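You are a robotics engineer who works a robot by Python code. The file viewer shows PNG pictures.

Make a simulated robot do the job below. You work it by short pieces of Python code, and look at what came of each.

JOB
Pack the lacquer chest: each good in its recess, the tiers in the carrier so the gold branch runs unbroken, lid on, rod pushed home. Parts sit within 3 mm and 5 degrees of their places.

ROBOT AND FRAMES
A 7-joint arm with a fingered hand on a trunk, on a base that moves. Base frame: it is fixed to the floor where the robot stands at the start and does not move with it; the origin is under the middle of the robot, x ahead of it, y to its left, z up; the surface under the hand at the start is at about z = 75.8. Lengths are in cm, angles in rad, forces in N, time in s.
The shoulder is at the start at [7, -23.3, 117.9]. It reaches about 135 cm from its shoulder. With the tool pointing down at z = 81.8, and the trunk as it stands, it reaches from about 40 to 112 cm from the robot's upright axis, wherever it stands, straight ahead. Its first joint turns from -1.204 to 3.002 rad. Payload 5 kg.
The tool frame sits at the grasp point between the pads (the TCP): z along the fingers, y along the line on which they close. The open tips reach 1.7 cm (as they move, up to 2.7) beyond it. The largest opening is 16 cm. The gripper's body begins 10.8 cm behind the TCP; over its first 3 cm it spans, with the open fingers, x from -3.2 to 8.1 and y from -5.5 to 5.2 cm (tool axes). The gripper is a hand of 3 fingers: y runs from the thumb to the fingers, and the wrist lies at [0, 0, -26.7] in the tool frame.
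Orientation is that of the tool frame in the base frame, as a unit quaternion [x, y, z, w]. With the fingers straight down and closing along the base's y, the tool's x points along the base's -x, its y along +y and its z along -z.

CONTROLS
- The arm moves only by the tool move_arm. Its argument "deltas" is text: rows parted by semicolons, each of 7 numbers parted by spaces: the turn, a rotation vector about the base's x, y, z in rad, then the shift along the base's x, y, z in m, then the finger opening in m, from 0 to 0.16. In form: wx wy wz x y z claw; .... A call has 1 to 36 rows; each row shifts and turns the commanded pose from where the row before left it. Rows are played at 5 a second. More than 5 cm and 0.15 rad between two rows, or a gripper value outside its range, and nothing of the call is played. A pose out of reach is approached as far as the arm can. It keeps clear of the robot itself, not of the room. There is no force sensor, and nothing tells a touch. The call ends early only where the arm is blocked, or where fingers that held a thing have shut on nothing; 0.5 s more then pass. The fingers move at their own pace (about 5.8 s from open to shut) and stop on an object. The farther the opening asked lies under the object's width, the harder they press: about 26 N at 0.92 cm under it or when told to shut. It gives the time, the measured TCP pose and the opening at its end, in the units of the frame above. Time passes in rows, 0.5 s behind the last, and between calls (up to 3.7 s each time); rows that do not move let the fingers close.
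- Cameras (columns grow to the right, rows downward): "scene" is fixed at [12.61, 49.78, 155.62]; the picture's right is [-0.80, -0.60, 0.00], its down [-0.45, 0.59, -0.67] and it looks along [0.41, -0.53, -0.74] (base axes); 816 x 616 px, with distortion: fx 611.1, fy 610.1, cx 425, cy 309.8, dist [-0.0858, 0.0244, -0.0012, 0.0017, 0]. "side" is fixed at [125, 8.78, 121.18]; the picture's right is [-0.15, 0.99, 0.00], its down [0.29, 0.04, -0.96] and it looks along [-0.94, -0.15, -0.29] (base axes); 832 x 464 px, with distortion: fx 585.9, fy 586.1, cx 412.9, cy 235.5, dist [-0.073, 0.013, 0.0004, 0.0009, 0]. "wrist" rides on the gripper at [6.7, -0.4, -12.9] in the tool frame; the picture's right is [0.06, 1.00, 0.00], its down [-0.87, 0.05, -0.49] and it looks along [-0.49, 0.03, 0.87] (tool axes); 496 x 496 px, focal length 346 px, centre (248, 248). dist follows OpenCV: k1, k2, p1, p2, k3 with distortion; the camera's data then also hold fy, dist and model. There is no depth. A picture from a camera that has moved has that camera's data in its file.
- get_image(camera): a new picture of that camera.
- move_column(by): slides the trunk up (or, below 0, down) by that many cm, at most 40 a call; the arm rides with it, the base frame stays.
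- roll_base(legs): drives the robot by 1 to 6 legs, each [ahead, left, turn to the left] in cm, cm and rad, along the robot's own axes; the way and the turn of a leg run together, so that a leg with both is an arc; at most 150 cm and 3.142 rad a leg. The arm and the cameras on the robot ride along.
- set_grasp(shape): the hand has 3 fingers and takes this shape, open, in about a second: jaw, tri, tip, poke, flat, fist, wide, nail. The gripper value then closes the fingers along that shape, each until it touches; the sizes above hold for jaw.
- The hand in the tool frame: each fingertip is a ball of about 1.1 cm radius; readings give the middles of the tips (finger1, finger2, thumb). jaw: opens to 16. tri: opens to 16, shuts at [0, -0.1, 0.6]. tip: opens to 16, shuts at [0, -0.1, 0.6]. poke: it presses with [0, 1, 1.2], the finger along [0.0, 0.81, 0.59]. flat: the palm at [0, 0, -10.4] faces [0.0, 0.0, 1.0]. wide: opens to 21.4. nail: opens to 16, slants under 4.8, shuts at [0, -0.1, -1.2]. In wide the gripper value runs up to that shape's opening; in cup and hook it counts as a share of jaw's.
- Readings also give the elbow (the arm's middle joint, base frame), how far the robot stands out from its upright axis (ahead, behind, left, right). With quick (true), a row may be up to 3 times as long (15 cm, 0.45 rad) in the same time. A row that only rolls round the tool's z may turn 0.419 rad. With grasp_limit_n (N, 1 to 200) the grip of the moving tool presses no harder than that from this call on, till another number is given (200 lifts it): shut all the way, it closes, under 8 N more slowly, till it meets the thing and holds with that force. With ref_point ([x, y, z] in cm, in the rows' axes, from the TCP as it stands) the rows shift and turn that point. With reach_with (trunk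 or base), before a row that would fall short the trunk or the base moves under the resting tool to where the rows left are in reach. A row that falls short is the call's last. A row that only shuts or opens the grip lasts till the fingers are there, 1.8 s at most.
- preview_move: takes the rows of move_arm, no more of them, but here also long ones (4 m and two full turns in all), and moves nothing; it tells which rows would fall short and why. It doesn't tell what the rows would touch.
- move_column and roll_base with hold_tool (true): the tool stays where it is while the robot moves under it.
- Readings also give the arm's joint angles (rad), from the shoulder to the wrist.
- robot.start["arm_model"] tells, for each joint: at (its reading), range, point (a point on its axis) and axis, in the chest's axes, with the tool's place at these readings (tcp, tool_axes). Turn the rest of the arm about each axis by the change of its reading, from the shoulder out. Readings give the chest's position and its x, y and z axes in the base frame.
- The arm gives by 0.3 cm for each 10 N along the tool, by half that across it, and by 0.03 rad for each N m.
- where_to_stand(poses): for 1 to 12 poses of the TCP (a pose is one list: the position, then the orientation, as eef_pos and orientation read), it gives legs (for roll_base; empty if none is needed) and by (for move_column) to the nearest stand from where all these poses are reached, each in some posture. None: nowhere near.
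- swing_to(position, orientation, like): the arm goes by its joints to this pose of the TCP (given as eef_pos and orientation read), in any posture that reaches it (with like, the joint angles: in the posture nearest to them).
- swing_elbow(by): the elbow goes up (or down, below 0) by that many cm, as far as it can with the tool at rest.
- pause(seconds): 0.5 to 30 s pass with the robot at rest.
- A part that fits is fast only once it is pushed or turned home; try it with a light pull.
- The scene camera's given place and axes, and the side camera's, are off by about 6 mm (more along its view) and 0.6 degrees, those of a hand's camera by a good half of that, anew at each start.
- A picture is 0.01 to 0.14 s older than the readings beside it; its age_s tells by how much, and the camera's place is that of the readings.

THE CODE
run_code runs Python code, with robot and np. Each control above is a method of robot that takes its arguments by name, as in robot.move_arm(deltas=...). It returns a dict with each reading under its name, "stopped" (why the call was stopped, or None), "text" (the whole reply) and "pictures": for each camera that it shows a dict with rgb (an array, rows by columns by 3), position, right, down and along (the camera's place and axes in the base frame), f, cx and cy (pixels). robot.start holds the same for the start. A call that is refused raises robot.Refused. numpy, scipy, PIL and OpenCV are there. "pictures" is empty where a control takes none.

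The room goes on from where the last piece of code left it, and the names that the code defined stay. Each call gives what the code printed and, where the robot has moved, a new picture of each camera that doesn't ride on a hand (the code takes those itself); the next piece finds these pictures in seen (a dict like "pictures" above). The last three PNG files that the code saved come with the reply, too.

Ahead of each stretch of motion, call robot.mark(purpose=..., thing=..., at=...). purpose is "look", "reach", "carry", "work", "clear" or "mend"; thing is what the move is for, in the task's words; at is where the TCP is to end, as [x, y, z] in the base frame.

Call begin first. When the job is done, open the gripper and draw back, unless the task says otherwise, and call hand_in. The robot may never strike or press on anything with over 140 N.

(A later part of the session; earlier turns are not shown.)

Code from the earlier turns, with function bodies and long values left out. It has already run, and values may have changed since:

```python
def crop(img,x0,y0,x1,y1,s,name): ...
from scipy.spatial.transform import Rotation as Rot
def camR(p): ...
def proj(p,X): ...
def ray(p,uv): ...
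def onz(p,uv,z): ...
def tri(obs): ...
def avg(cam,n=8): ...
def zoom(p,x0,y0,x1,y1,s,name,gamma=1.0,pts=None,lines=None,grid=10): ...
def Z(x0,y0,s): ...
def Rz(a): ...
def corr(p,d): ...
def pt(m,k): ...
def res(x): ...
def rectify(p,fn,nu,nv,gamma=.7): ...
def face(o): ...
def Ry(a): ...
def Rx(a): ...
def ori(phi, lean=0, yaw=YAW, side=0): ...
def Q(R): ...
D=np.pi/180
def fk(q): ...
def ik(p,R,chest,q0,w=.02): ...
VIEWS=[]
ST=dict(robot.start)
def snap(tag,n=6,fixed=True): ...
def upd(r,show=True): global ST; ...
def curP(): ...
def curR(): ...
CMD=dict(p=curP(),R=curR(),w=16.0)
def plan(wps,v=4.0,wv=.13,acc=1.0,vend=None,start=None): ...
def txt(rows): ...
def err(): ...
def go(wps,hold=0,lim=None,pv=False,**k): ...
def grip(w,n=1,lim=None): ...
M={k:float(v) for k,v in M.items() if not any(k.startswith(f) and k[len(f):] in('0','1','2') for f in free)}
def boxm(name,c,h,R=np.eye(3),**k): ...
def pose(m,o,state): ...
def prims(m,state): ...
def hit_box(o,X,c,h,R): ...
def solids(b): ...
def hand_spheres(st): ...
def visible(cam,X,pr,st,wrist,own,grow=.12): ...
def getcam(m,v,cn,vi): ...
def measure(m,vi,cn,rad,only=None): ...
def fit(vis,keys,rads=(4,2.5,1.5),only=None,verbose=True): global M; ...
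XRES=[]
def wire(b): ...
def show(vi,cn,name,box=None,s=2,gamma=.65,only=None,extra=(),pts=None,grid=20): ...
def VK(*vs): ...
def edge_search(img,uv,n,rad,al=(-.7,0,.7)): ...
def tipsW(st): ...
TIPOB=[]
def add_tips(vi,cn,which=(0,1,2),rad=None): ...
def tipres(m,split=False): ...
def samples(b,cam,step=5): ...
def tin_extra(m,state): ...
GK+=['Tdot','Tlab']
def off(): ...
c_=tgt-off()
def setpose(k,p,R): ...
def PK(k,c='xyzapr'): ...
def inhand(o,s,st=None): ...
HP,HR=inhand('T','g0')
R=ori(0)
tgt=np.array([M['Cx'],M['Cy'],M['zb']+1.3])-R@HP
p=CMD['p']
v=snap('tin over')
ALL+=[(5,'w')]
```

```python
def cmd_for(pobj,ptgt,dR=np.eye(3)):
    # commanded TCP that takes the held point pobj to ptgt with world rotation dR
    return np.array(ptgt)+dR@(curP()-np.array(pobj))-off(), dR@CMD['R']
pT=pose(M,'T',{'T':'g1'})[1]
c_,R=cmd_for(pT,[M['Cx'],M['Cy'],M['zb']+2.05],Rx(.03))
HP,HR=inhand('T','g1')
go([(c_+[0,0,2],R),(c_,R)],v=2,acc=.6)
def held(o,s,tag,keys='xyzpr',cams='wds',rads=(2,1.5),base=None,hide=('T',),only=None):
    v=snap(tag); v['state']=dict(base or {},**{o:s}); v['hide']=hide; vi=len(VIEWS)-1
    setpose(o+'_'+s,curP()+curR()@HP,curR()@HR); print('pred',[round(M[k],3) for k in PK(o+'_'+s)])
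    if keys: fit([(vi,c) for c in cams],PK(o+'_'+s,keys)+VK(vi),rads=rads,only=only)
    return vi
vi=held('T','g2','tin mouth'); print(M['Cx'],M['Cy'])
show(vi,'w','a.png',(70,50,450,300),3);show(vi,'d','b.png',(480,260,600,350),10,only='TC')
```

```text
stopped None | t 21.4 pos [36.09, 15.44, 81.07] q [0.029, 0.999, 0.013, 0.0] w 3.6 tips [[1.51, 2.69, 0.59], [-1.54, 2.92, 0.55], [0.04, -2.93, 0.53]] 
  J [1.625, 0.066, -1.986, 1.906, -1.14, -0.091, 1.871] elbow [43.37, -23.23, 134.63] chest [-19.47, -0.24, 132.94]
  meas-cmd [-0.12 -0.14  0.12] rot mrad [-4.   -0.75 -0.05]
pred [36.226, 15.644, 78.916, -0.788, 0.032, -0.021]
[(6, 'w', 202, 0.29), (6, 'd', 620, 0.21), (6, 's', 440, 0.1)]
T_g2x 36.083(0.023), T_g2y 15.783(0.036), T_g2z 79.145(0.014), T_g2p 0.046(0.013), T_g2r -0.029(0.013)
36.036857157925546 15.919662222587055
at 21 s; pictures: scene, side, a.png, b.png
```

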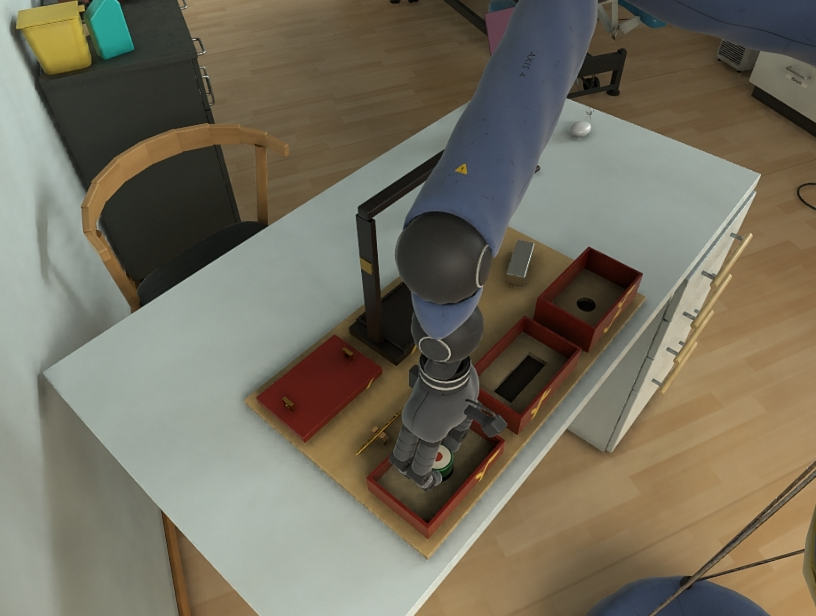

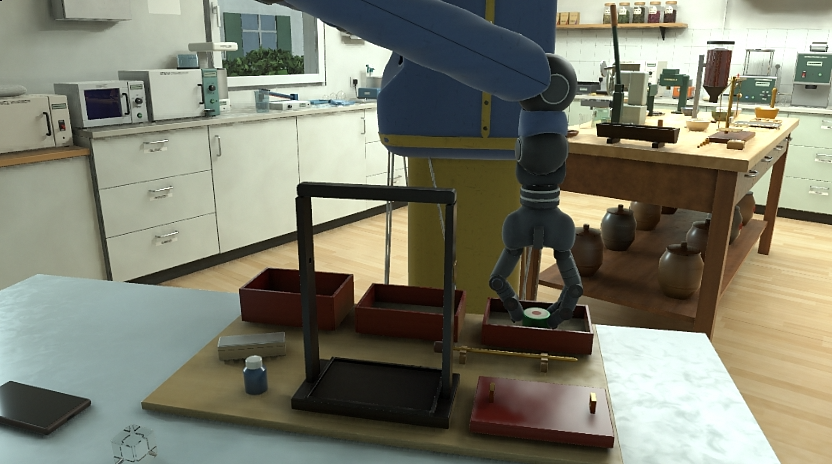

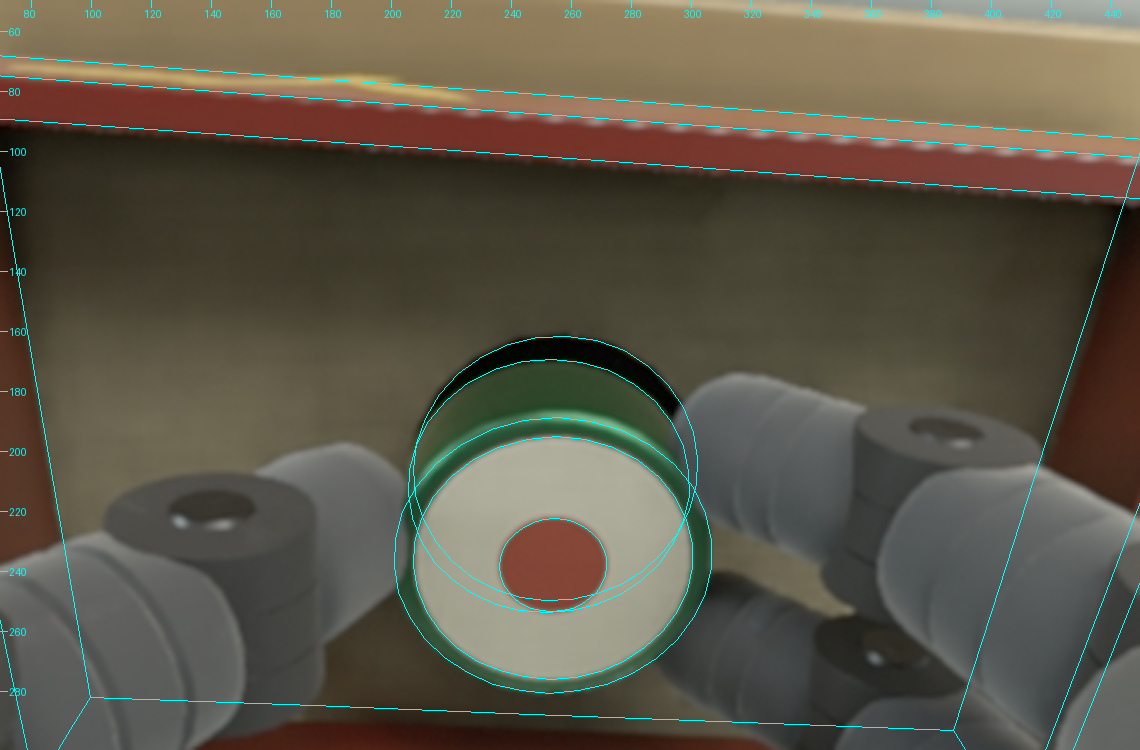

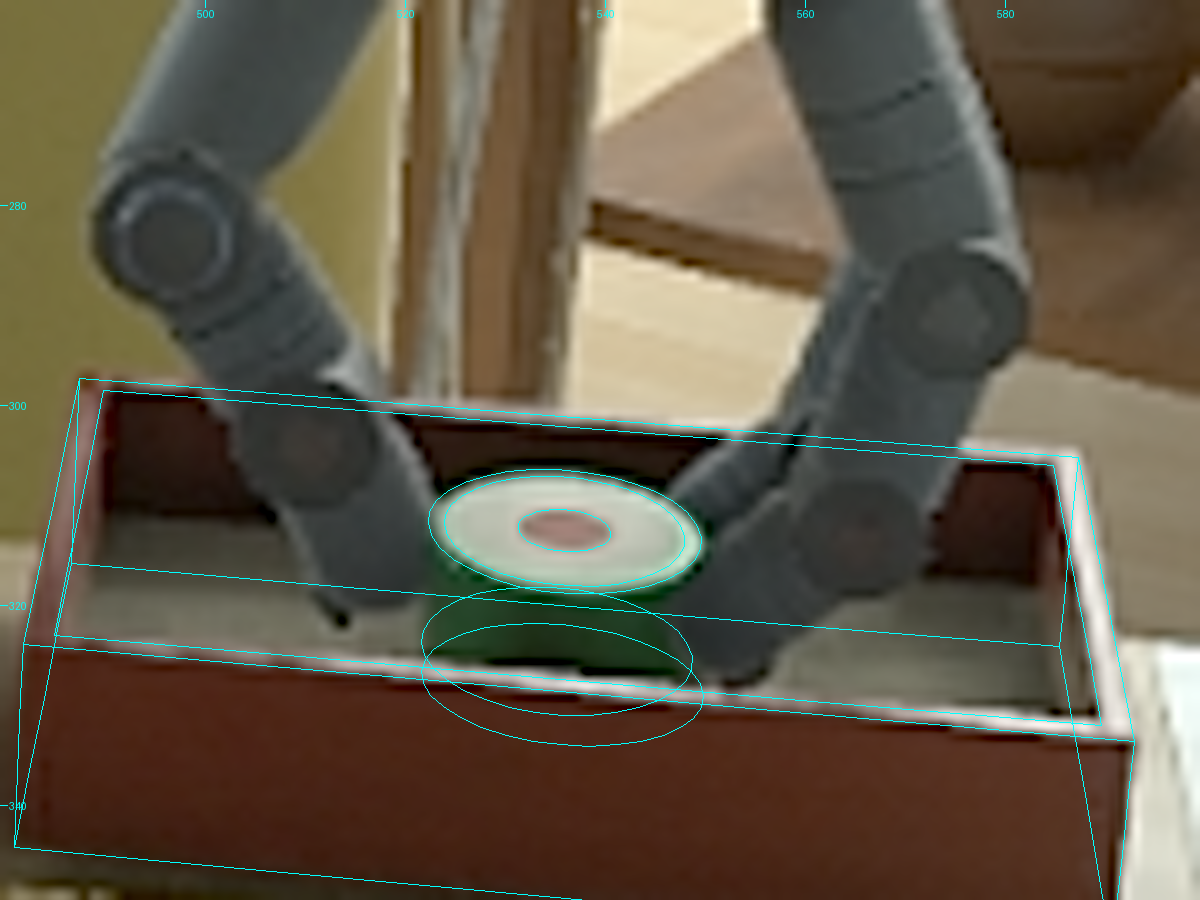

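```python
VIEWS[6]['cmd']=dict(CMD)
p=CMD['p']
go([(p+[-.05,.12,-.2],None),(p+[-.06,.11,-.85],None)],v=.5,acc=.3)
vi=held('T','g3','tin in',keys=''); setpose('T_g3',np.array([36.03,15.9,78.3]),pose(M,'T',{'T':'g2'})[0])
fit([(vi,c) for c in 'wds'],PK('T_g3','xyzpr')+VK(vi),rads=(3,2,1.5))
show(vi,'w','a.png',(70,50,450,300),3)
```

```text
stopped None | t 22.3 pos [35.99, 15.68, 80.55] q [0.029, 0.999, 0.013, 0.001] w 3.59 tips [[1.51, 2.69, 0.59], [-1.54, 2.92, 0.55], [0.04, -2.93, 0.53]] 
  J [1.616, 0.063, -1.99, 1.897, -1.138, -0.098, 1.868] elbow [43.14, -23.33, 134.18] chest [-19.5, -0.24, 132.95]
  meas-cmd [-0.16 -0.01  0.45] rot mrad [-4.06 -2.75 -0.08]
pred [36.13, 15.883, 78.396, -0.788, 0.03, -0.02]
[(7, 'w', 181, 0.35), (7, 'd', 616, 0.21), (7, 's', 437, 0.11)]
T_g3x 36.090(0.022), T_g3y 15.982(0.036), T_g3z 78.432(0.014), T_g3p 0.043(0.013), T_g3r -0.021(0.013)
at 22 s; pictures: scene, side, a.png
```

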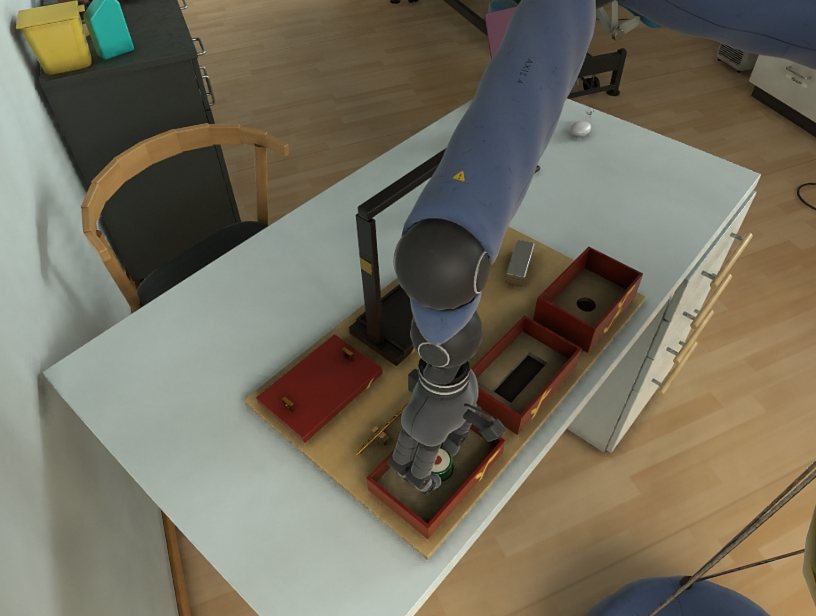

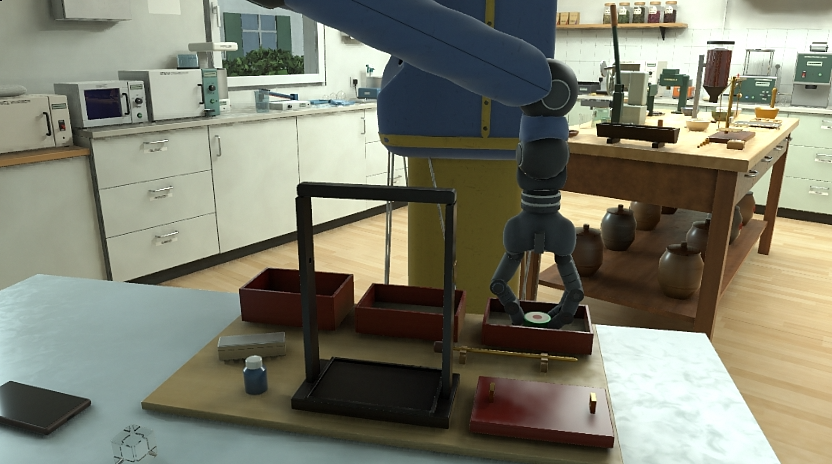

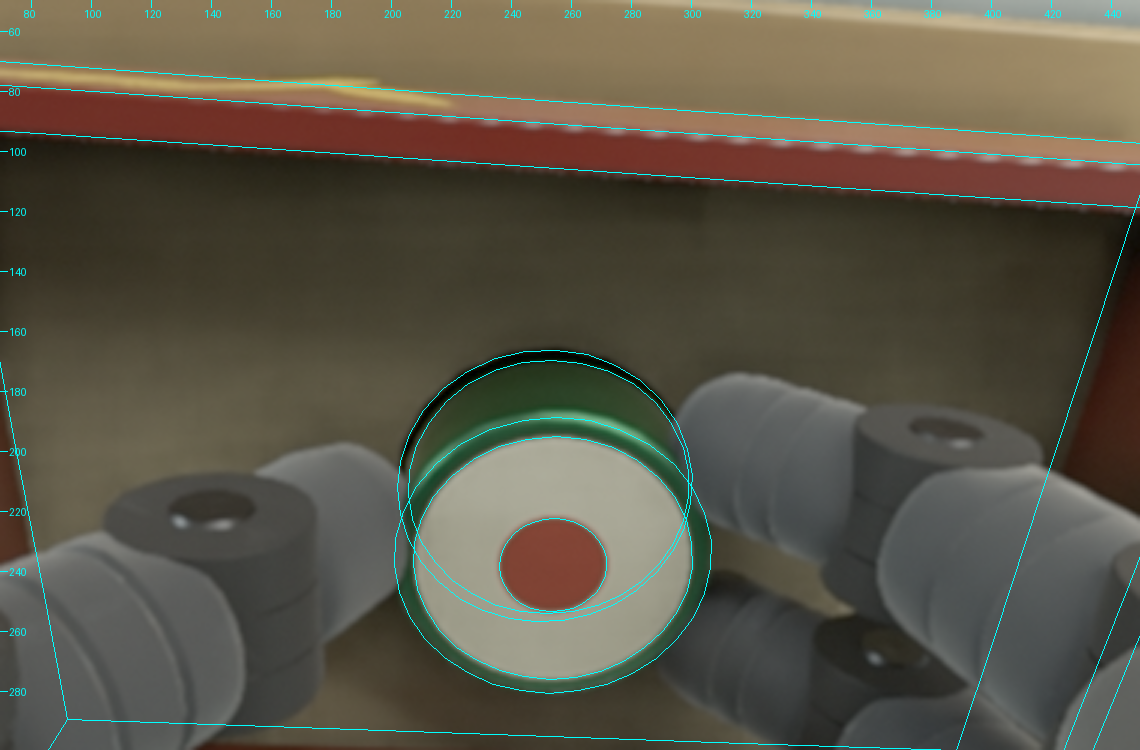

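```python
p=CMD['p']
go([(p+[-.06,-.06,-.3],None)],v=.5,acc=.3)
robot.mark(purpose='clear',thing='round tin',at=[36.,15.6,87.])
grip(5.0)
go([(CMD['p']+[0,0,6.5],None)])
v=snap('tin done'); v['state']={'T':'f'}; v['hide']=('T',); vi=len(VIEWS)-1
setpose('T_f',[M['Cx'],M['Cy'],M['zb']+.85],np.eye(3))
fit([(vi,c) for c in 'wds'],PK('T_f','xyzpr')+VK(vi),rads=(3,2,1.5))
show(vi,'w','a.png',(70,50,450,300),3);show(vi,'d','b.png',(480,260,600,350),10,only='TC')
```

```text
stopped None | t 23.1 pos [36.04, 15.63, 80.39] q [0.03, 1.0, 0.009, 0.0] w 3.68 tips [[1.47, 2.78, 0.62], [-1.54, 2.92, 0.55], [0.03, -2.81, 0.39]] 
  J [1.616, 0.058, -1.991, 1.89, -1.143, -0.094, 1.868] elbow [43.09, -22.78, 133.74] chest [-19.49, -0.11, 133.0]
  meas-cmd [-0.05 -0.    0.59] rot mrad [-12.02  -0.49  -1.99]
stopped None | t 24.6 pos [36.03, 15.89, 80.56] q [0.03, 0.999, 0.01, 0.001] w 5.05 tips [[1.54, 3.57, 0.68], [-1.53, 3.76, 0.71], [0.0, -3.59, 0.36]] 
  J [1.616, 0.056, -1.991, 1.892, -1.143, -0.096, 1.869] elbow [43.09, -22.78, 133.74] chest [-19.43, -0.18, 132.97]
  meas-cmd [-0.06  0.26  0.76] rot mrad [-10.06  -2.55  -2.08]
stopped None | t 26.3 pos [35.89, 15.85, 86.48] q [0.03, 0.999, 0.014, 0.0] w 4.92 tips [[1.54, 3.57, 0.68], [-1.56, 3.68, 0.6], [0.04, -3.84, 0.44]] 
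  J [1.688, 0.079, -1.932, 1.951, -1.176, -0.031, 1.909] elbow [43.18, -23.89, 138.82] chest [-19.29, -0.3, 132.99]
  meas-cmd [-0.2   0.22  0.18] rot mrad [-2.   -0.78 -2.05]
[(8, 'w', 308, 0.31), (8, 'd', 645, 0.22), (8, 's', 449, 0.11)]
T_fx 36.072(0.029), T_fy 16.049(0.036), T_fz 77.780(0.014), T_fp 0.037(0.012), T_fr 0.018(0.017)
at 26 s; pictures: scene, side, a.png, b.png
```

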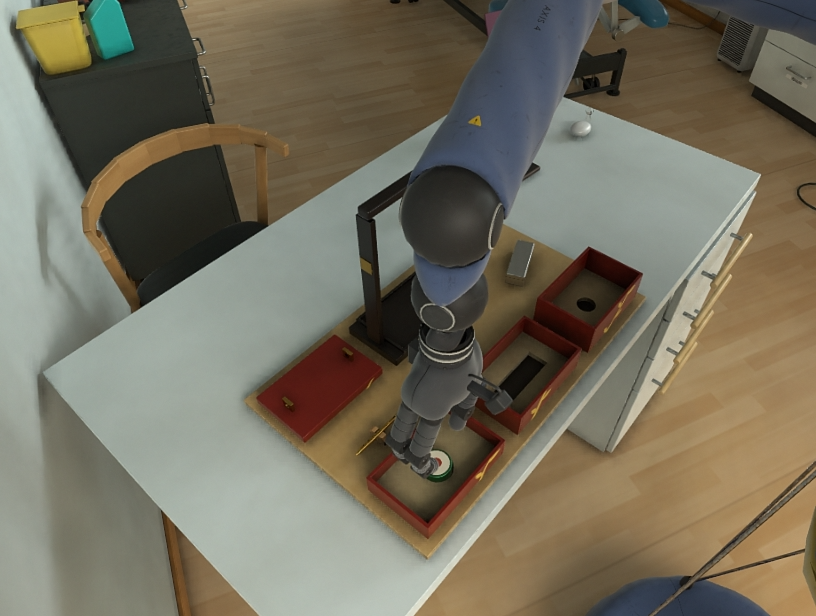

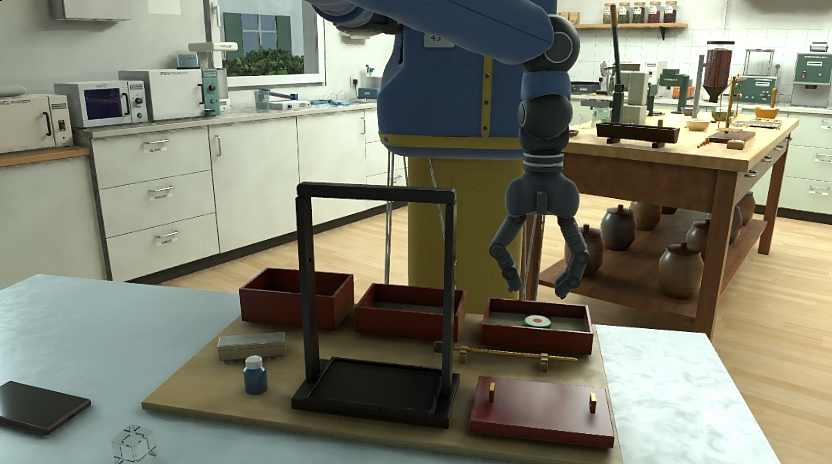

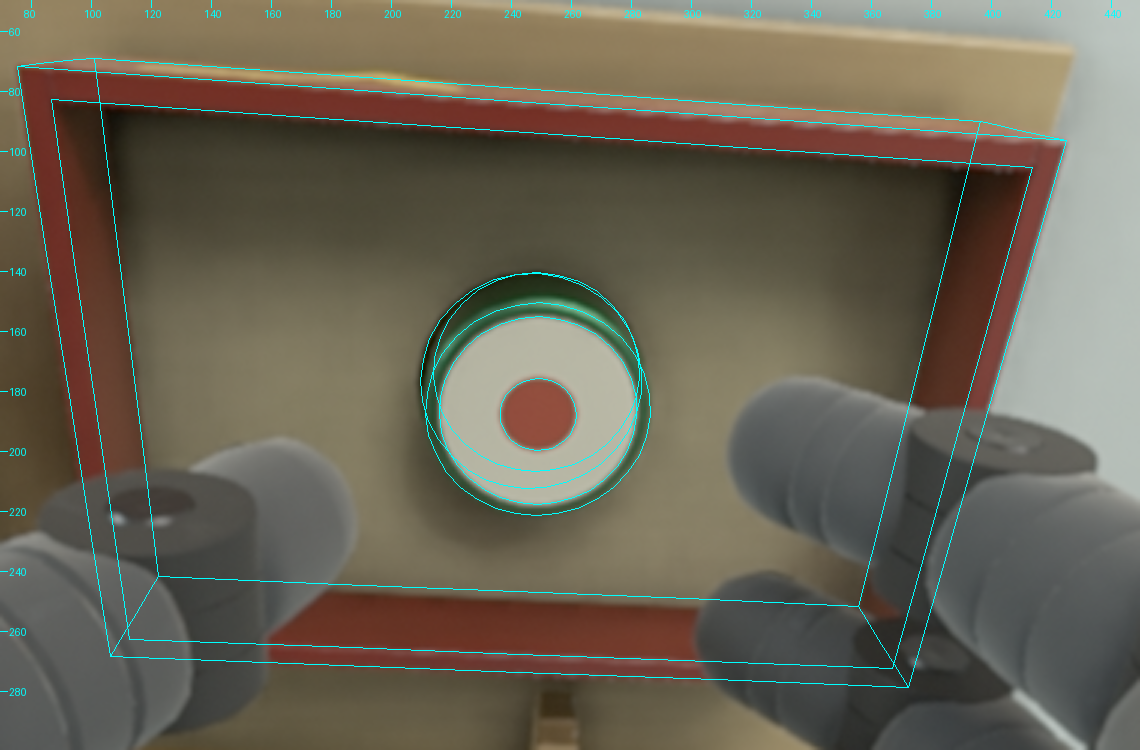

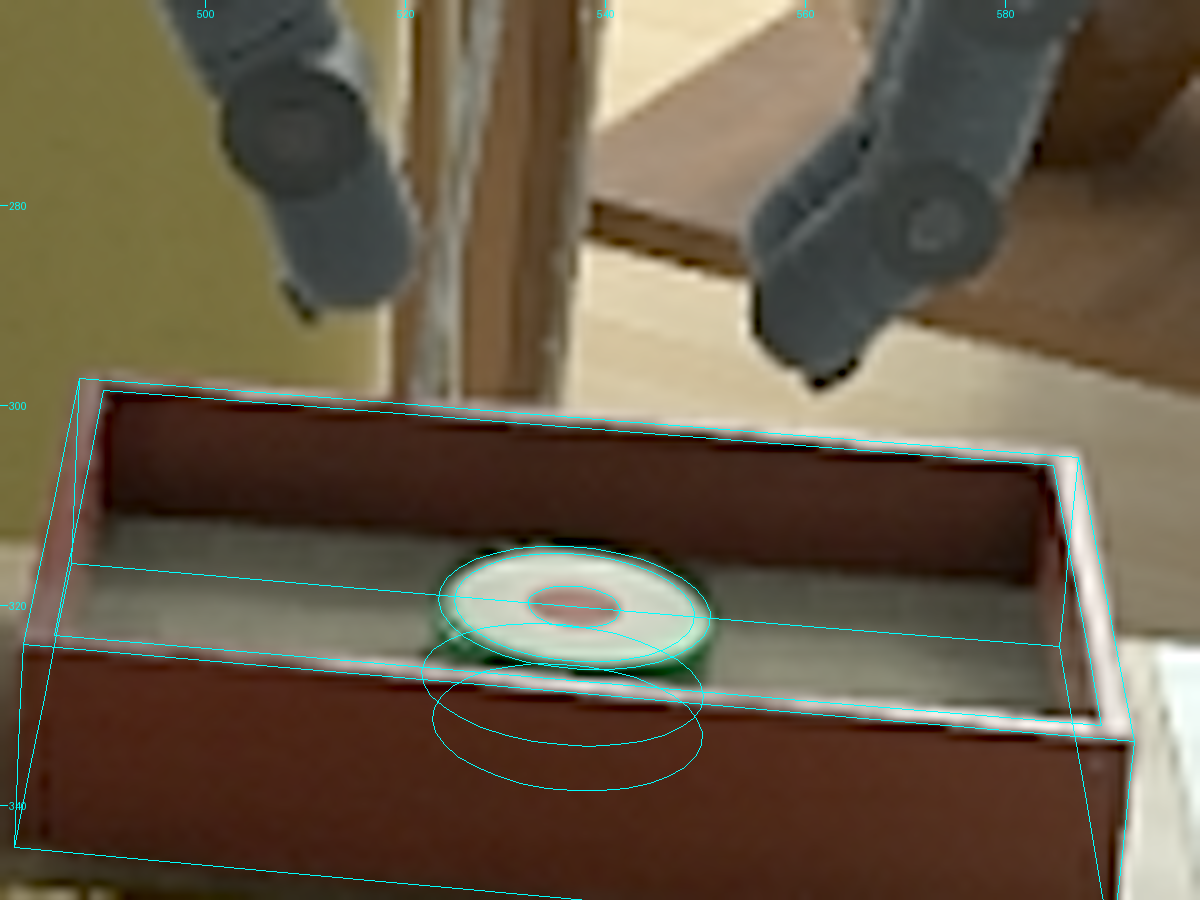

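```python
import inspect
OFFS=np.array([-.17,.05,.12])
R=ori(90*D); tgt=np.array([M['Ox'],M['Oy'],M['zb']+2.95])-.25*R[:,1]
robot.mark(purpose='reach',thing='blue bottle',at=[float(x) for x in tgt])
c_=tgt-OFFS
go([([38,8,91],ori(15*D),4.2),([44,-17,93],ori(65*D)),([52,-23.2,91],ori(88*D)),([c_[0],c_[1],86],R),([c_[0],c_[1],84.5],R)])
STATE={'T':'f'}
v=snap('bottle'); v['state']=dict(STATE); v['hide']=('T',); v['cmd']=dict(CMD); show(-1,'w','c.png')
```

```text
stopped None | t 30.6 pos [58.81, -23.37, 84.75] q [-0.685, 0.728, 0.001, 0.0] w 4.25 tips [[1.55, 3.07, 0.6], [-1.57, 3.13, 0.58], [-0.03, -3.28, 0.52]] 
  J [1.787, 0.6, -2.18, 1.707, -1.07, 0.11, -0.426] elbow [34.46, -52.26, 141.04] chest [-19.33, -0.69, 132.81]
  meas-cmd [-0.06 -0.14  0.25] rot mrad [ 1.46  1.37 -2.84]
at 31 s; pictures: scene, side, c.png
```

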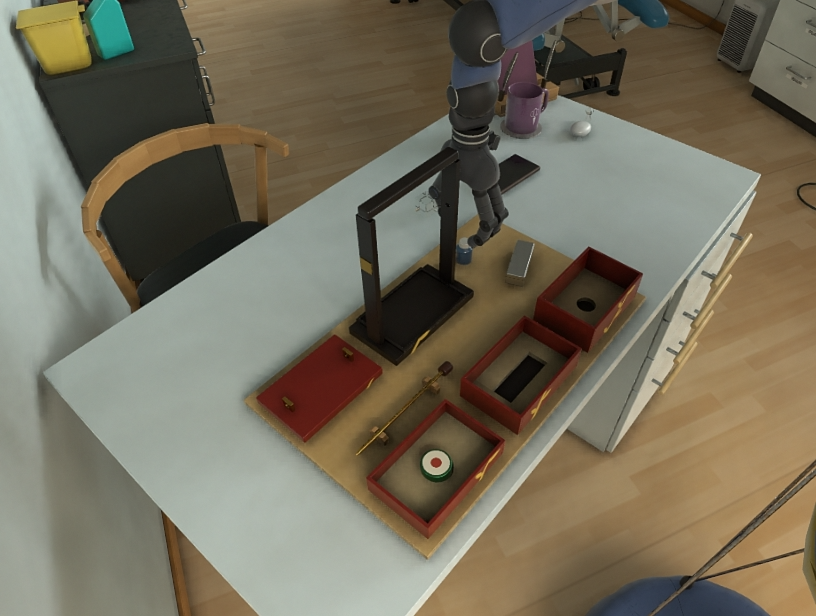

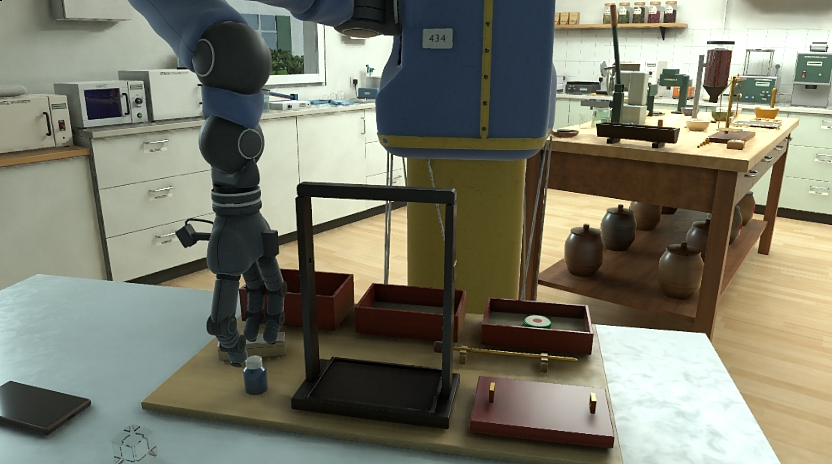

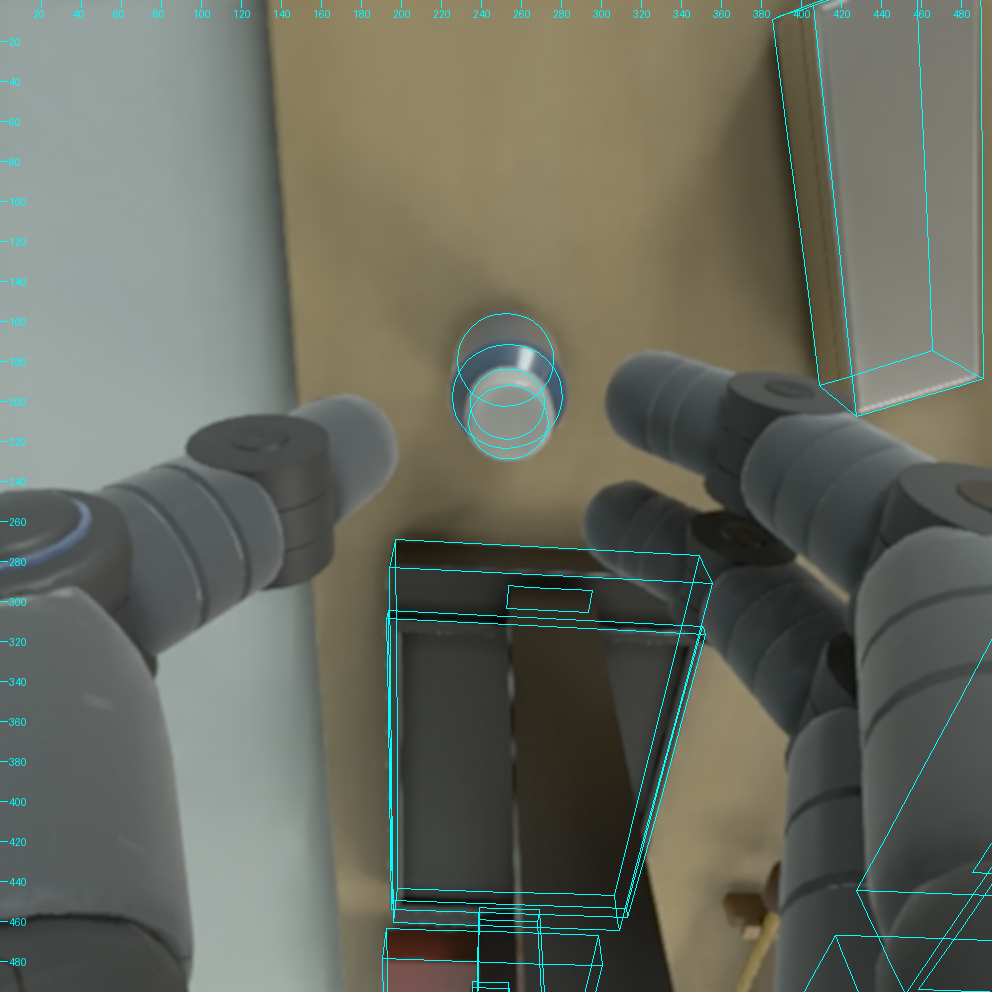

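```python
def toolpose(m,vi):
    v=VIEWS[vi]; st=v['st']; d=np.array([m.get('v%d_%d'%(vi,j),0) for j in range(6)])
    dR=Rot.from_rotvec(d[3:]*2.5).as_matrix()
    return np.array(st['eef_pos'])+d[:3]*2.5, dR@Rot.from_quat(st['orientation']).as_matrix(), dR
def getcam(m,v,cn,vi):
    cam=corr(v[cn],np.array([m['c'+cn+str(j)] for j in range(6)]))
    if cn=='w':
        p,R,dR=toolpose(m,vi); cam['position']=p+dR@(cam['position']-np.array(v['st']['eef_pos']))
        for k in('right','down','along'): cam[k]=dR@cam[k]
    return cam
def tipres(m,split=False):
    r=[];cc={}
    for vi,cn,i,c_,rays in TIPOB:
        if (vi,cn) not in cc: cc[vi,cn]=(getcam(m,VIEWS[vi],cn,vi),toolpose(m,vi))
        cam,(p,R,_)=cc[vi,cn]; c_=p+R@VIEWS[vi]['st']['fingertips'][i]
        e=np.linalg.norm(np.cross(rays,camR(cam)@(c_-cam['position'])),axis=1)-m['tipF' if i<2 else 'tipT']; z=e/.06
        r.append(e if split else np.sign(z)*np.sqrt(np.log1p(z*z))*min(1,np.sqrt(2.5/len(e))))
    return r if split else np.concatenate(r)
for k in M:
    if k[0]=='v' and k[1].isdigit(): M[k]=0.
for i,v in enumerate(VIEWS):
    R=Rot.from_quat(v['st']['orientation']).as_matrix(); print(i,R.T@(v['w']['position']-np.array(v['st']['eef_pos'])),np.round(R.T@v['w']['along'],4).tolist())
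XRES[:]=[]
for vi in(0,1,2,3,5,8,9): fit([(vi,'w')],VK(vi),rads=(3,2),verbose=False)
XRES[:]=[tipres]
M['T_fp']=M['T_fr']=0.
ALL+=[(8,'w'),(9,'w')]
OB=fit(ALL,GK+VK(0,1,2,3,5,8,9)+PK('T_f','xyz'),rads=(1.5,1.5)); XRES[:]=[]
for vi in(0,1,2,3,5,8,9): print(vi,toolpose(M,vi)[0]-VIEWS[vi]['st']['eef_pos'],1000*Rot.from_matrix(toolpose(M,vi)[2]).as_rotvec())
print(toolpose(M,9)[0]-CMD['p'])
zoom(VIEWS[9]['d'],165,180,325,400,5,'a.png',.5); zoom(VIEWS[9]['w'],170,140,400,496,3,'b.png',.45)
```

```text
0 [  6.56  -0.55 -12.89] [-0.4903, 0.0315, 0.871]
1 [  6.62  -0.56 -12.9 ] [-0.4882, 0.0293, 0.8723]
2 [  6.64  -0.37 -13.03] [-0.4898, 0.0283, 0.8714]
3 [  6.74  -0.43 -12.97] [-0.4914, 0.0308, 0.8704]
4 [  6.67  -0.4  -12.96] [-0.4899, 0.0315, 0.8712]
5 [  6.54  -0.43 -13.  ] [-0.4921, 0.0304, 0.87]
6 [  6.59  -0.39 -12.93] [-0.4904, 0.0304, 0.8709]
7 [  6.62  -0.46 -12.88] [-0.491, 0.0298, 0.8707]
8 [  6.56  -0.6  -13.02] [-0.4902, 0.0315, 0.871]
9 [  6.59  -0.39 -12.88] [-0.49, 0.0308, 0.8712]
[(0, 's', 660, 0.1), (0, 'd', 615, 0.22), (0, 'w', 106, 0.33), (1, 'w', 227, 0.19), (2, 'w', 434, 0.24), (3, 'w', 114, 0.11), (5, 'w', 305, 0.23), (8, 'w', 307, 0.2), (9, 'w', 211, 0.23)]
zb 77.040(0.046), W 10.902(0.016), L 16.915(0.022), foot 0.378(0.024), hA 5.987(0.029), hB 4.549(0.023), hC 3.553(0.028), hL 1.433(0.025), Ax 33.762(0.052), Ay -25.233(0.051), Aa -0.059(0.003), Bx 34.941(0.034), By -4.789(0.032), Ba -0.059(0.002), Cx 36.035(0.027), Cy 15.926(0.022), Ca -0.057(0.002), Lx 59.171(0.038), Ly 15.307(0.034), La -0.058(0.002), Kx 57.416(0.040), Ky -6.096(0.037), Ka -0.057(0.002), KW 10.845(0.036), KL 20.595(0.037), Kh 1.714(0.029), cs0 -0.142(0.091), cs1 -0.177(0.092), cs2 -0.896(0.105), cs3 -0.009(0.001), cs4 -0.004(0.001), cs5 -0.001(0.001), cd0 -0.496(0.118), cd1 0.281(0.089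), cd2 -0.120(0.108), cd3 -0.000(0.001), cd4 -0.010(0.001), cd5 0.001(0.001), cw0 -0.024(0.036), cw1 0.026(0.035), cw2 0.152(0.046), cw3 -0.004(0.001), cw4 -0.005(0.001), cw5 0.004(0.001), wall 0.448(0.009), pin 8.828(0.019), pth 0.935(0.024), pw 2.811(0.021), Tx 57.927(0.062), Ty -31.679(0.058), Th 2.180(0.024), Ox 58.423(0.055), Oy -23.188(0.051), Or 1.533(0.012), Ocr 1.041(0.009), Och 4.734(0.028), Sx 48.773(0.057), Sy -27.746(0.052), Sa 0.340(0.003), SW 3.357(0.016), SL 10.004(0.030), Sh 2.449(0.028), zi 1.508(0.052), rCr 2.293(0.013), rAr 1.630(0.041), rBW 3.459(0.040), rBL 10.077(0.055), ey 6.323(0.010), eW 1.847(0.041), eT 0.540(0.016), eH 1.960(0.029), tipF 1.011(0.026), tipT 1.200(0.027), Tdot 0.742(0.005), Tlab 1.928(0.007), T_fx 36.140(0.040), T_fy 16.026(0.026), T_fz 77.780(0.104)
0 [0.02 0.02 0.02] [ 0.01 -1.02  1.91]
1 [-0.    0.05  0.01] [ 1.46 -1.64  1.02]
2 [0.01 0.03 0.05] [-0.23  0.72  1.11]
3 [ 0.   -0.    0.03] [-2.09  0.45  1.26]
5 [-0.01 -0.08 -0.12] [-0.13  2.74  0.27]
8 [-0.05  0.06 -0.04] [-0.46  0.72 -0.23]
9 [-0.02 -0.01  0.01] [ 0.83  1.37 -0.64]
[-0.08 -0.15  0.26]
at 31 s; pictures: a.png, b.png
```

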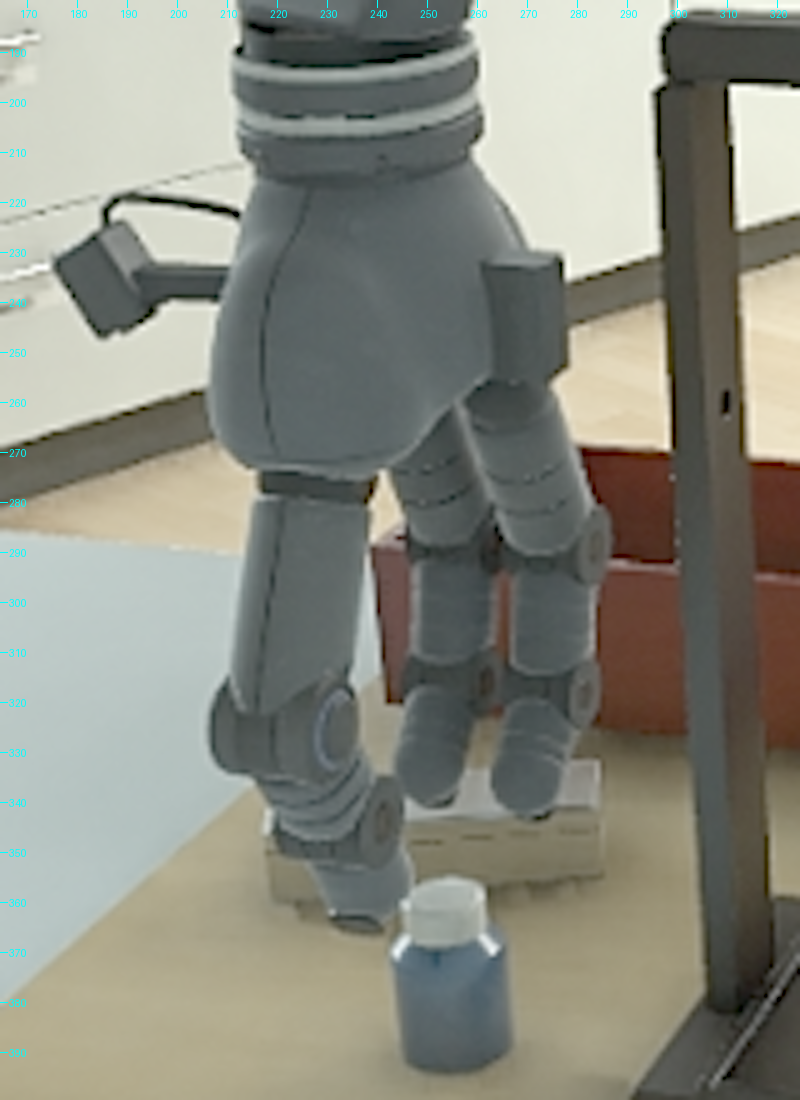

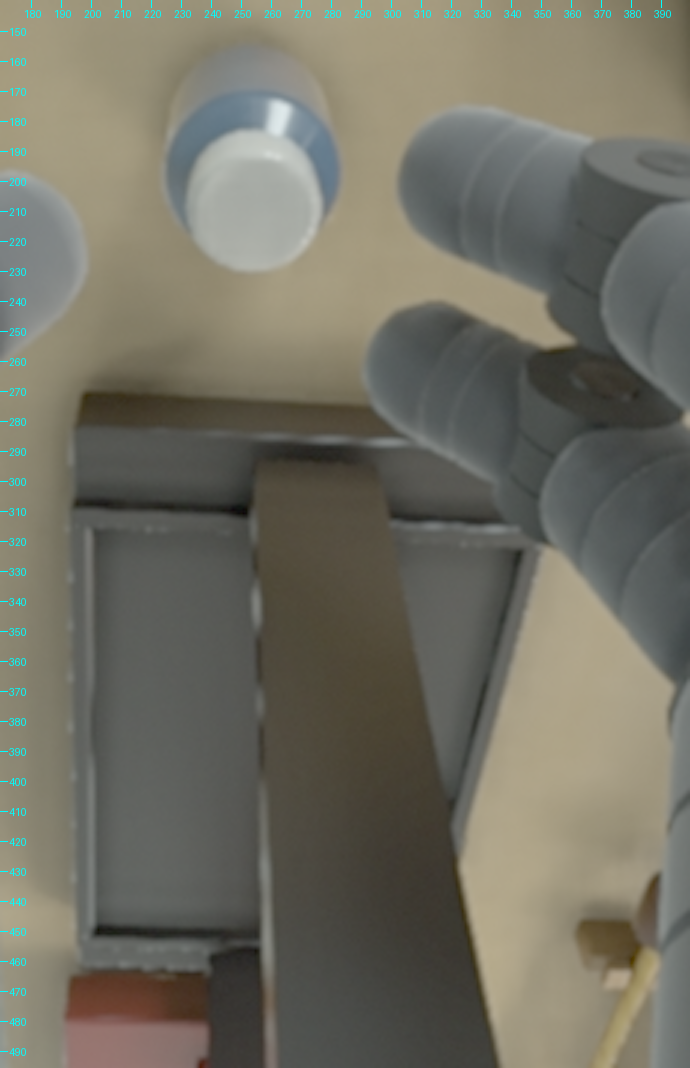

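```python
def mount():
    ps=[];Rs=[]
    for v in VIEWS:
        st=v.get('raw',v['st']); R=Rot.from_quat(st['orientation']).as_matrix(); ps.append(R.T@(v['w']['position']-np.array(st['eef_pos']))); Rs.append(R.T@camR(v['w']).T)
    return np.mean(ps,0),Rot.from_matrix(np.array(Rs)).mean().as_matrix()
MP,MR=mount(); print(MP)
def campose(w):
    R=Rot.from_matrix(camR(w).T@MR.T).as_matrix(); return w['position']-R@MP,R
def fixview(v):
    if 'raw' not in v: v['raw']=dict(v['st'])
    p,R=campose(v['w']); v['st']['eef_pos']=p; v['st']['orientation']=Rot.from_matrix(R).as_quat()
for v in VIEWS: fixview(v)
def snap(tag,n=6,hide=('T',)):
    v=dict(tag=tag,st=dict(ST),w=avg('wrist',n),s=avg('scene',3),d=avg('side',3),cmd=dict(CMD),state=dict(STATE),hide=hide)
    fixview(v); VIEWS.append(v); print('view',len(VIEWS)-1,'true-cmd',v['st']['eef_pos']-CMD['p'],1000*(Rot.from_quat(v['st']['orientation'])*Rot.from_matrix(CMD['R']).inv()).as_rotvec()); return v
def truepose(): return campose(robot.get_image(camera='wrist')['pictures']['wrist'])
def curP(): return truepose()[0]
def curR(): return truepose()[1]
print(off(), VIEWS[6]['st']['eef_pos']-VIEWS[6]['cmd']['p'])
R=ori(90*D); tgt=np.array([M['Ox'],M['Oy'],M['zb']+2.95])-.25*R[:,1]; c_=tgt-off()
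go([(c_+[0,0,2.5],R),(c_,R)],v=2,acc=.6)
grip(0,1,lim=10)
v=snap('bottle grip'); show(-1,'w','c.png',(120,130,400,350),4)
```

```text
[  6.61  -0.46 -12.95]
[-0.13 -0.11  0.18] [-0.09 -0.07  0.1 ]
stopped None | t 32.1 pos [58.63, -23.02, 80.0] q [-0.685, 0.728, 0.001, 0.0] w 4.25 tips [[1.55, 3.07, 0.6], [-1.57, 3.13, 0.58], [-0.03, -3.28, 0.52]] 
  J [1.731, 0.583, -2.201, 1.676, -1.019, 0.075, -0.435] elbow [35.23, -51.41, 138.39] chest [-19.32, -0.68, 132.81]
  meas-cmd [-0.17 -0.08  0.17] rot mrad [ 0.48  1.22 -2.85]
stopped None | t 33.5 pos [58.62, -23.03, 79.99] q [-0.685, 0.728, 0.001, 0.0] w 2.28 tips [[1.5, 2.27, 0.58], [-1.49, 2.05, 0.5], [0.0, -2.15, 0.5]] 
  J [1.731, 0.583, -2.201, 1.676, -1.019, 0.073, -0.435] elbow [35.6, -51.18, 138.44] chest [-19.32, -0.68, 132.81]
  meas-cmd [-0.19 -0.1   0.16] rot mrad [ 0.53  0.75 -2.86]
view 10 true-cmd [-0.19 -0.1   0.16] [ 0.53  0.75 -2.86]
at 34 s; pictures: scene, side, c.png
```

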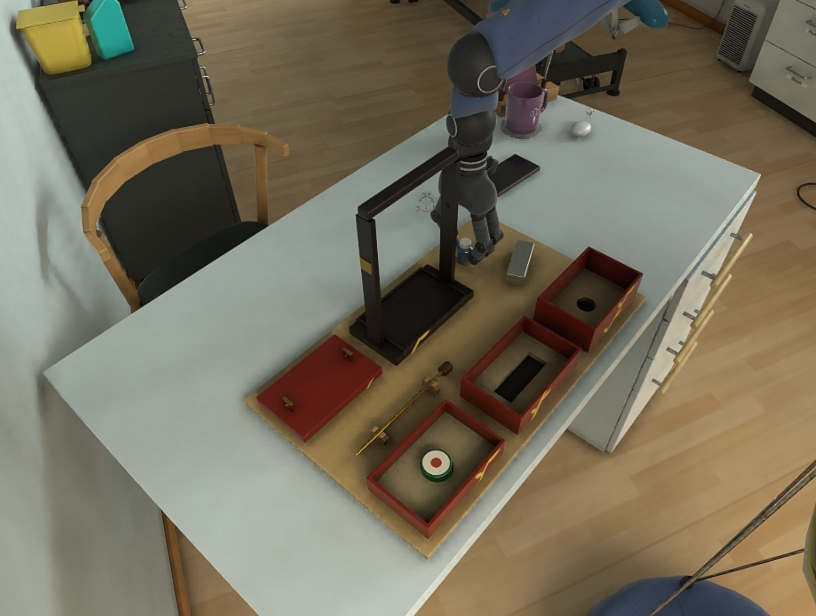

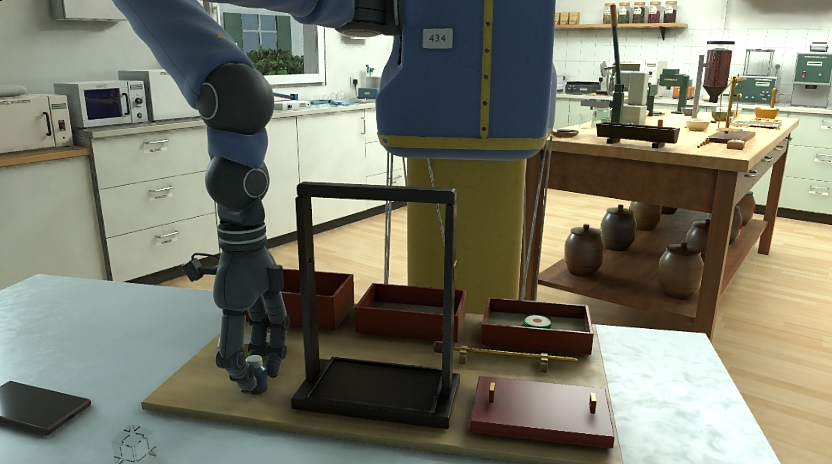

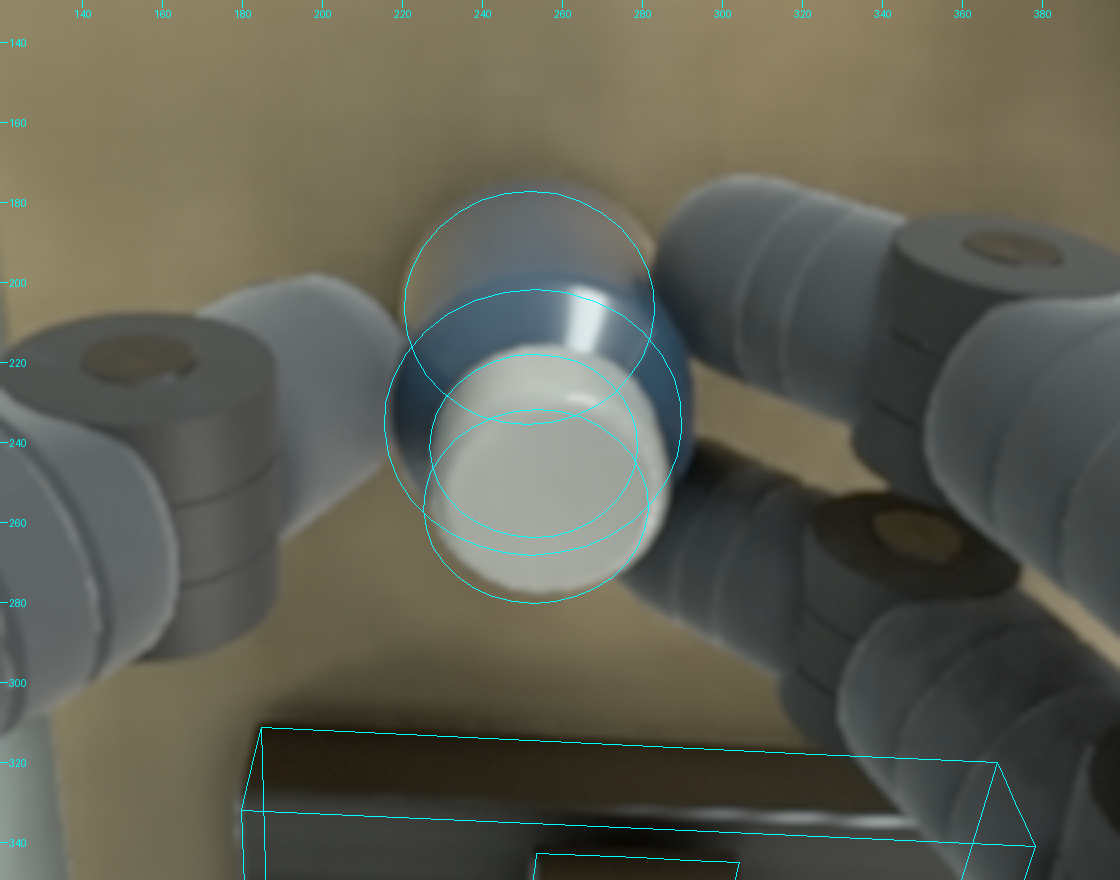

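```python
VIEWS[-1]['state']['O']='g0'; setpose('O_g0',[M['Ox']-.03,M['Oy']-.1,M['zb']],Ry(-.03))
fit([(10,'w'),(10,'d')],PK('O_g0','xypr')+VK(10),rads=(3,2,1.5))
HP,HR=inhand('O','g0',VIEWS[-1]['st']); print(HP)
R=ori(0); tgt=np.array([M['Ax'],M['Ay'],M['zb']+.9])-R@HP; print(tgt)
robot.mark(purpose='carry',thing='blue bottle into its recess',at=[float(x) for x in tgt])
p=CMD['p']; OFFS=np.array([-.17,0,.17]); c_=tgt-OFFS
go([(p+[0,0,3],None),([52,-24,88.5],ori(75*D)),([40,-25.2,90.5],ori(20*D)),([c_[0],c_[1],88],R)])
def held(o,s,tag,keys='xyzpr',cams='wds',rads=(3,2,1.5),hide=('T',),only=None):
    STATE[o]=s; v=snap(tag,hide=hide); vi=len(VIEWS)-1; p,R,_=toolpose(M,vi)
    setpose(o+'_'+s,p+R@HP,R@HR); print('pred',[round(M[k],3) for k in PK(o+'_'+s)])
    if keys: fit([(vi,c) for c in cams],PK(o+'_'+s,keys)+VK(vi),rads=rads,only=only)
    return vi
vi=held('O','g1','bottle over'); print(M['Ax'],M['Ay'],toolpose(M,vi)[0]-VIEWS[vi]['st']['eef_pos'])
show(vi,'w','a.png');show(vi,'d','b.png',(240,200,360,300),10,only='OA');show(vi,'s','c.png',(540,220,650,330),10,only='OA')
```

```text
[(10, 'w', 140, 0.26), (10, 'd', 556, 0.22)]
O_g0x 58.345(0.028), O_g0y -23.244(0.024), O_g0p -0.019(0.007), O_g0r -0.011(0.006)
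[0.07 0.27 2.93]
[ 33.81 -25.5   80.87]
stopped None | t 37.4 pos [33.8, -25.43, 88.31] q [0.03, 1.0, 0.0, 0.001] w 2.28 tips [[1.5, 2.27, 0.58], [-1.49, 2.05, 0.5], [-0.03, -2.2, 0.43]] 
  J [1.806, 0.864, -2.101, 2.318, -1.213, -0.127, 1.454] elbow [25.59, -63.89, 140.16] chest [-19.48, -0.64, 132.74]
  meas-cmd [-0.15 -0.03  0.22] rot mrad [-3.17 -1.88 -2.7 ]
view 11 true-cmd [-0.15 -0.03  0.22] [-3.17 -1.88 -2.7 ]
pred [33.787, -25.276, 85.288, -1.571, -0.023, -0.01]
[(11, 'w', 306, 0.4), (11, 'd', 619, 0.23), (11, 's', 644, 0.1)]
O_g1x 33.583(0.020), O_g1y -25.170(0.026), O_g1z 85.527(0.028), O_g1p -0.039(0.006), O_g1r -0.014(0.006)
33.76158051615492 -25.232819533385367 [-0.05  0.14  0.15]
at 37 s; pictures: scene, side, a.png, b.png, c.png
```

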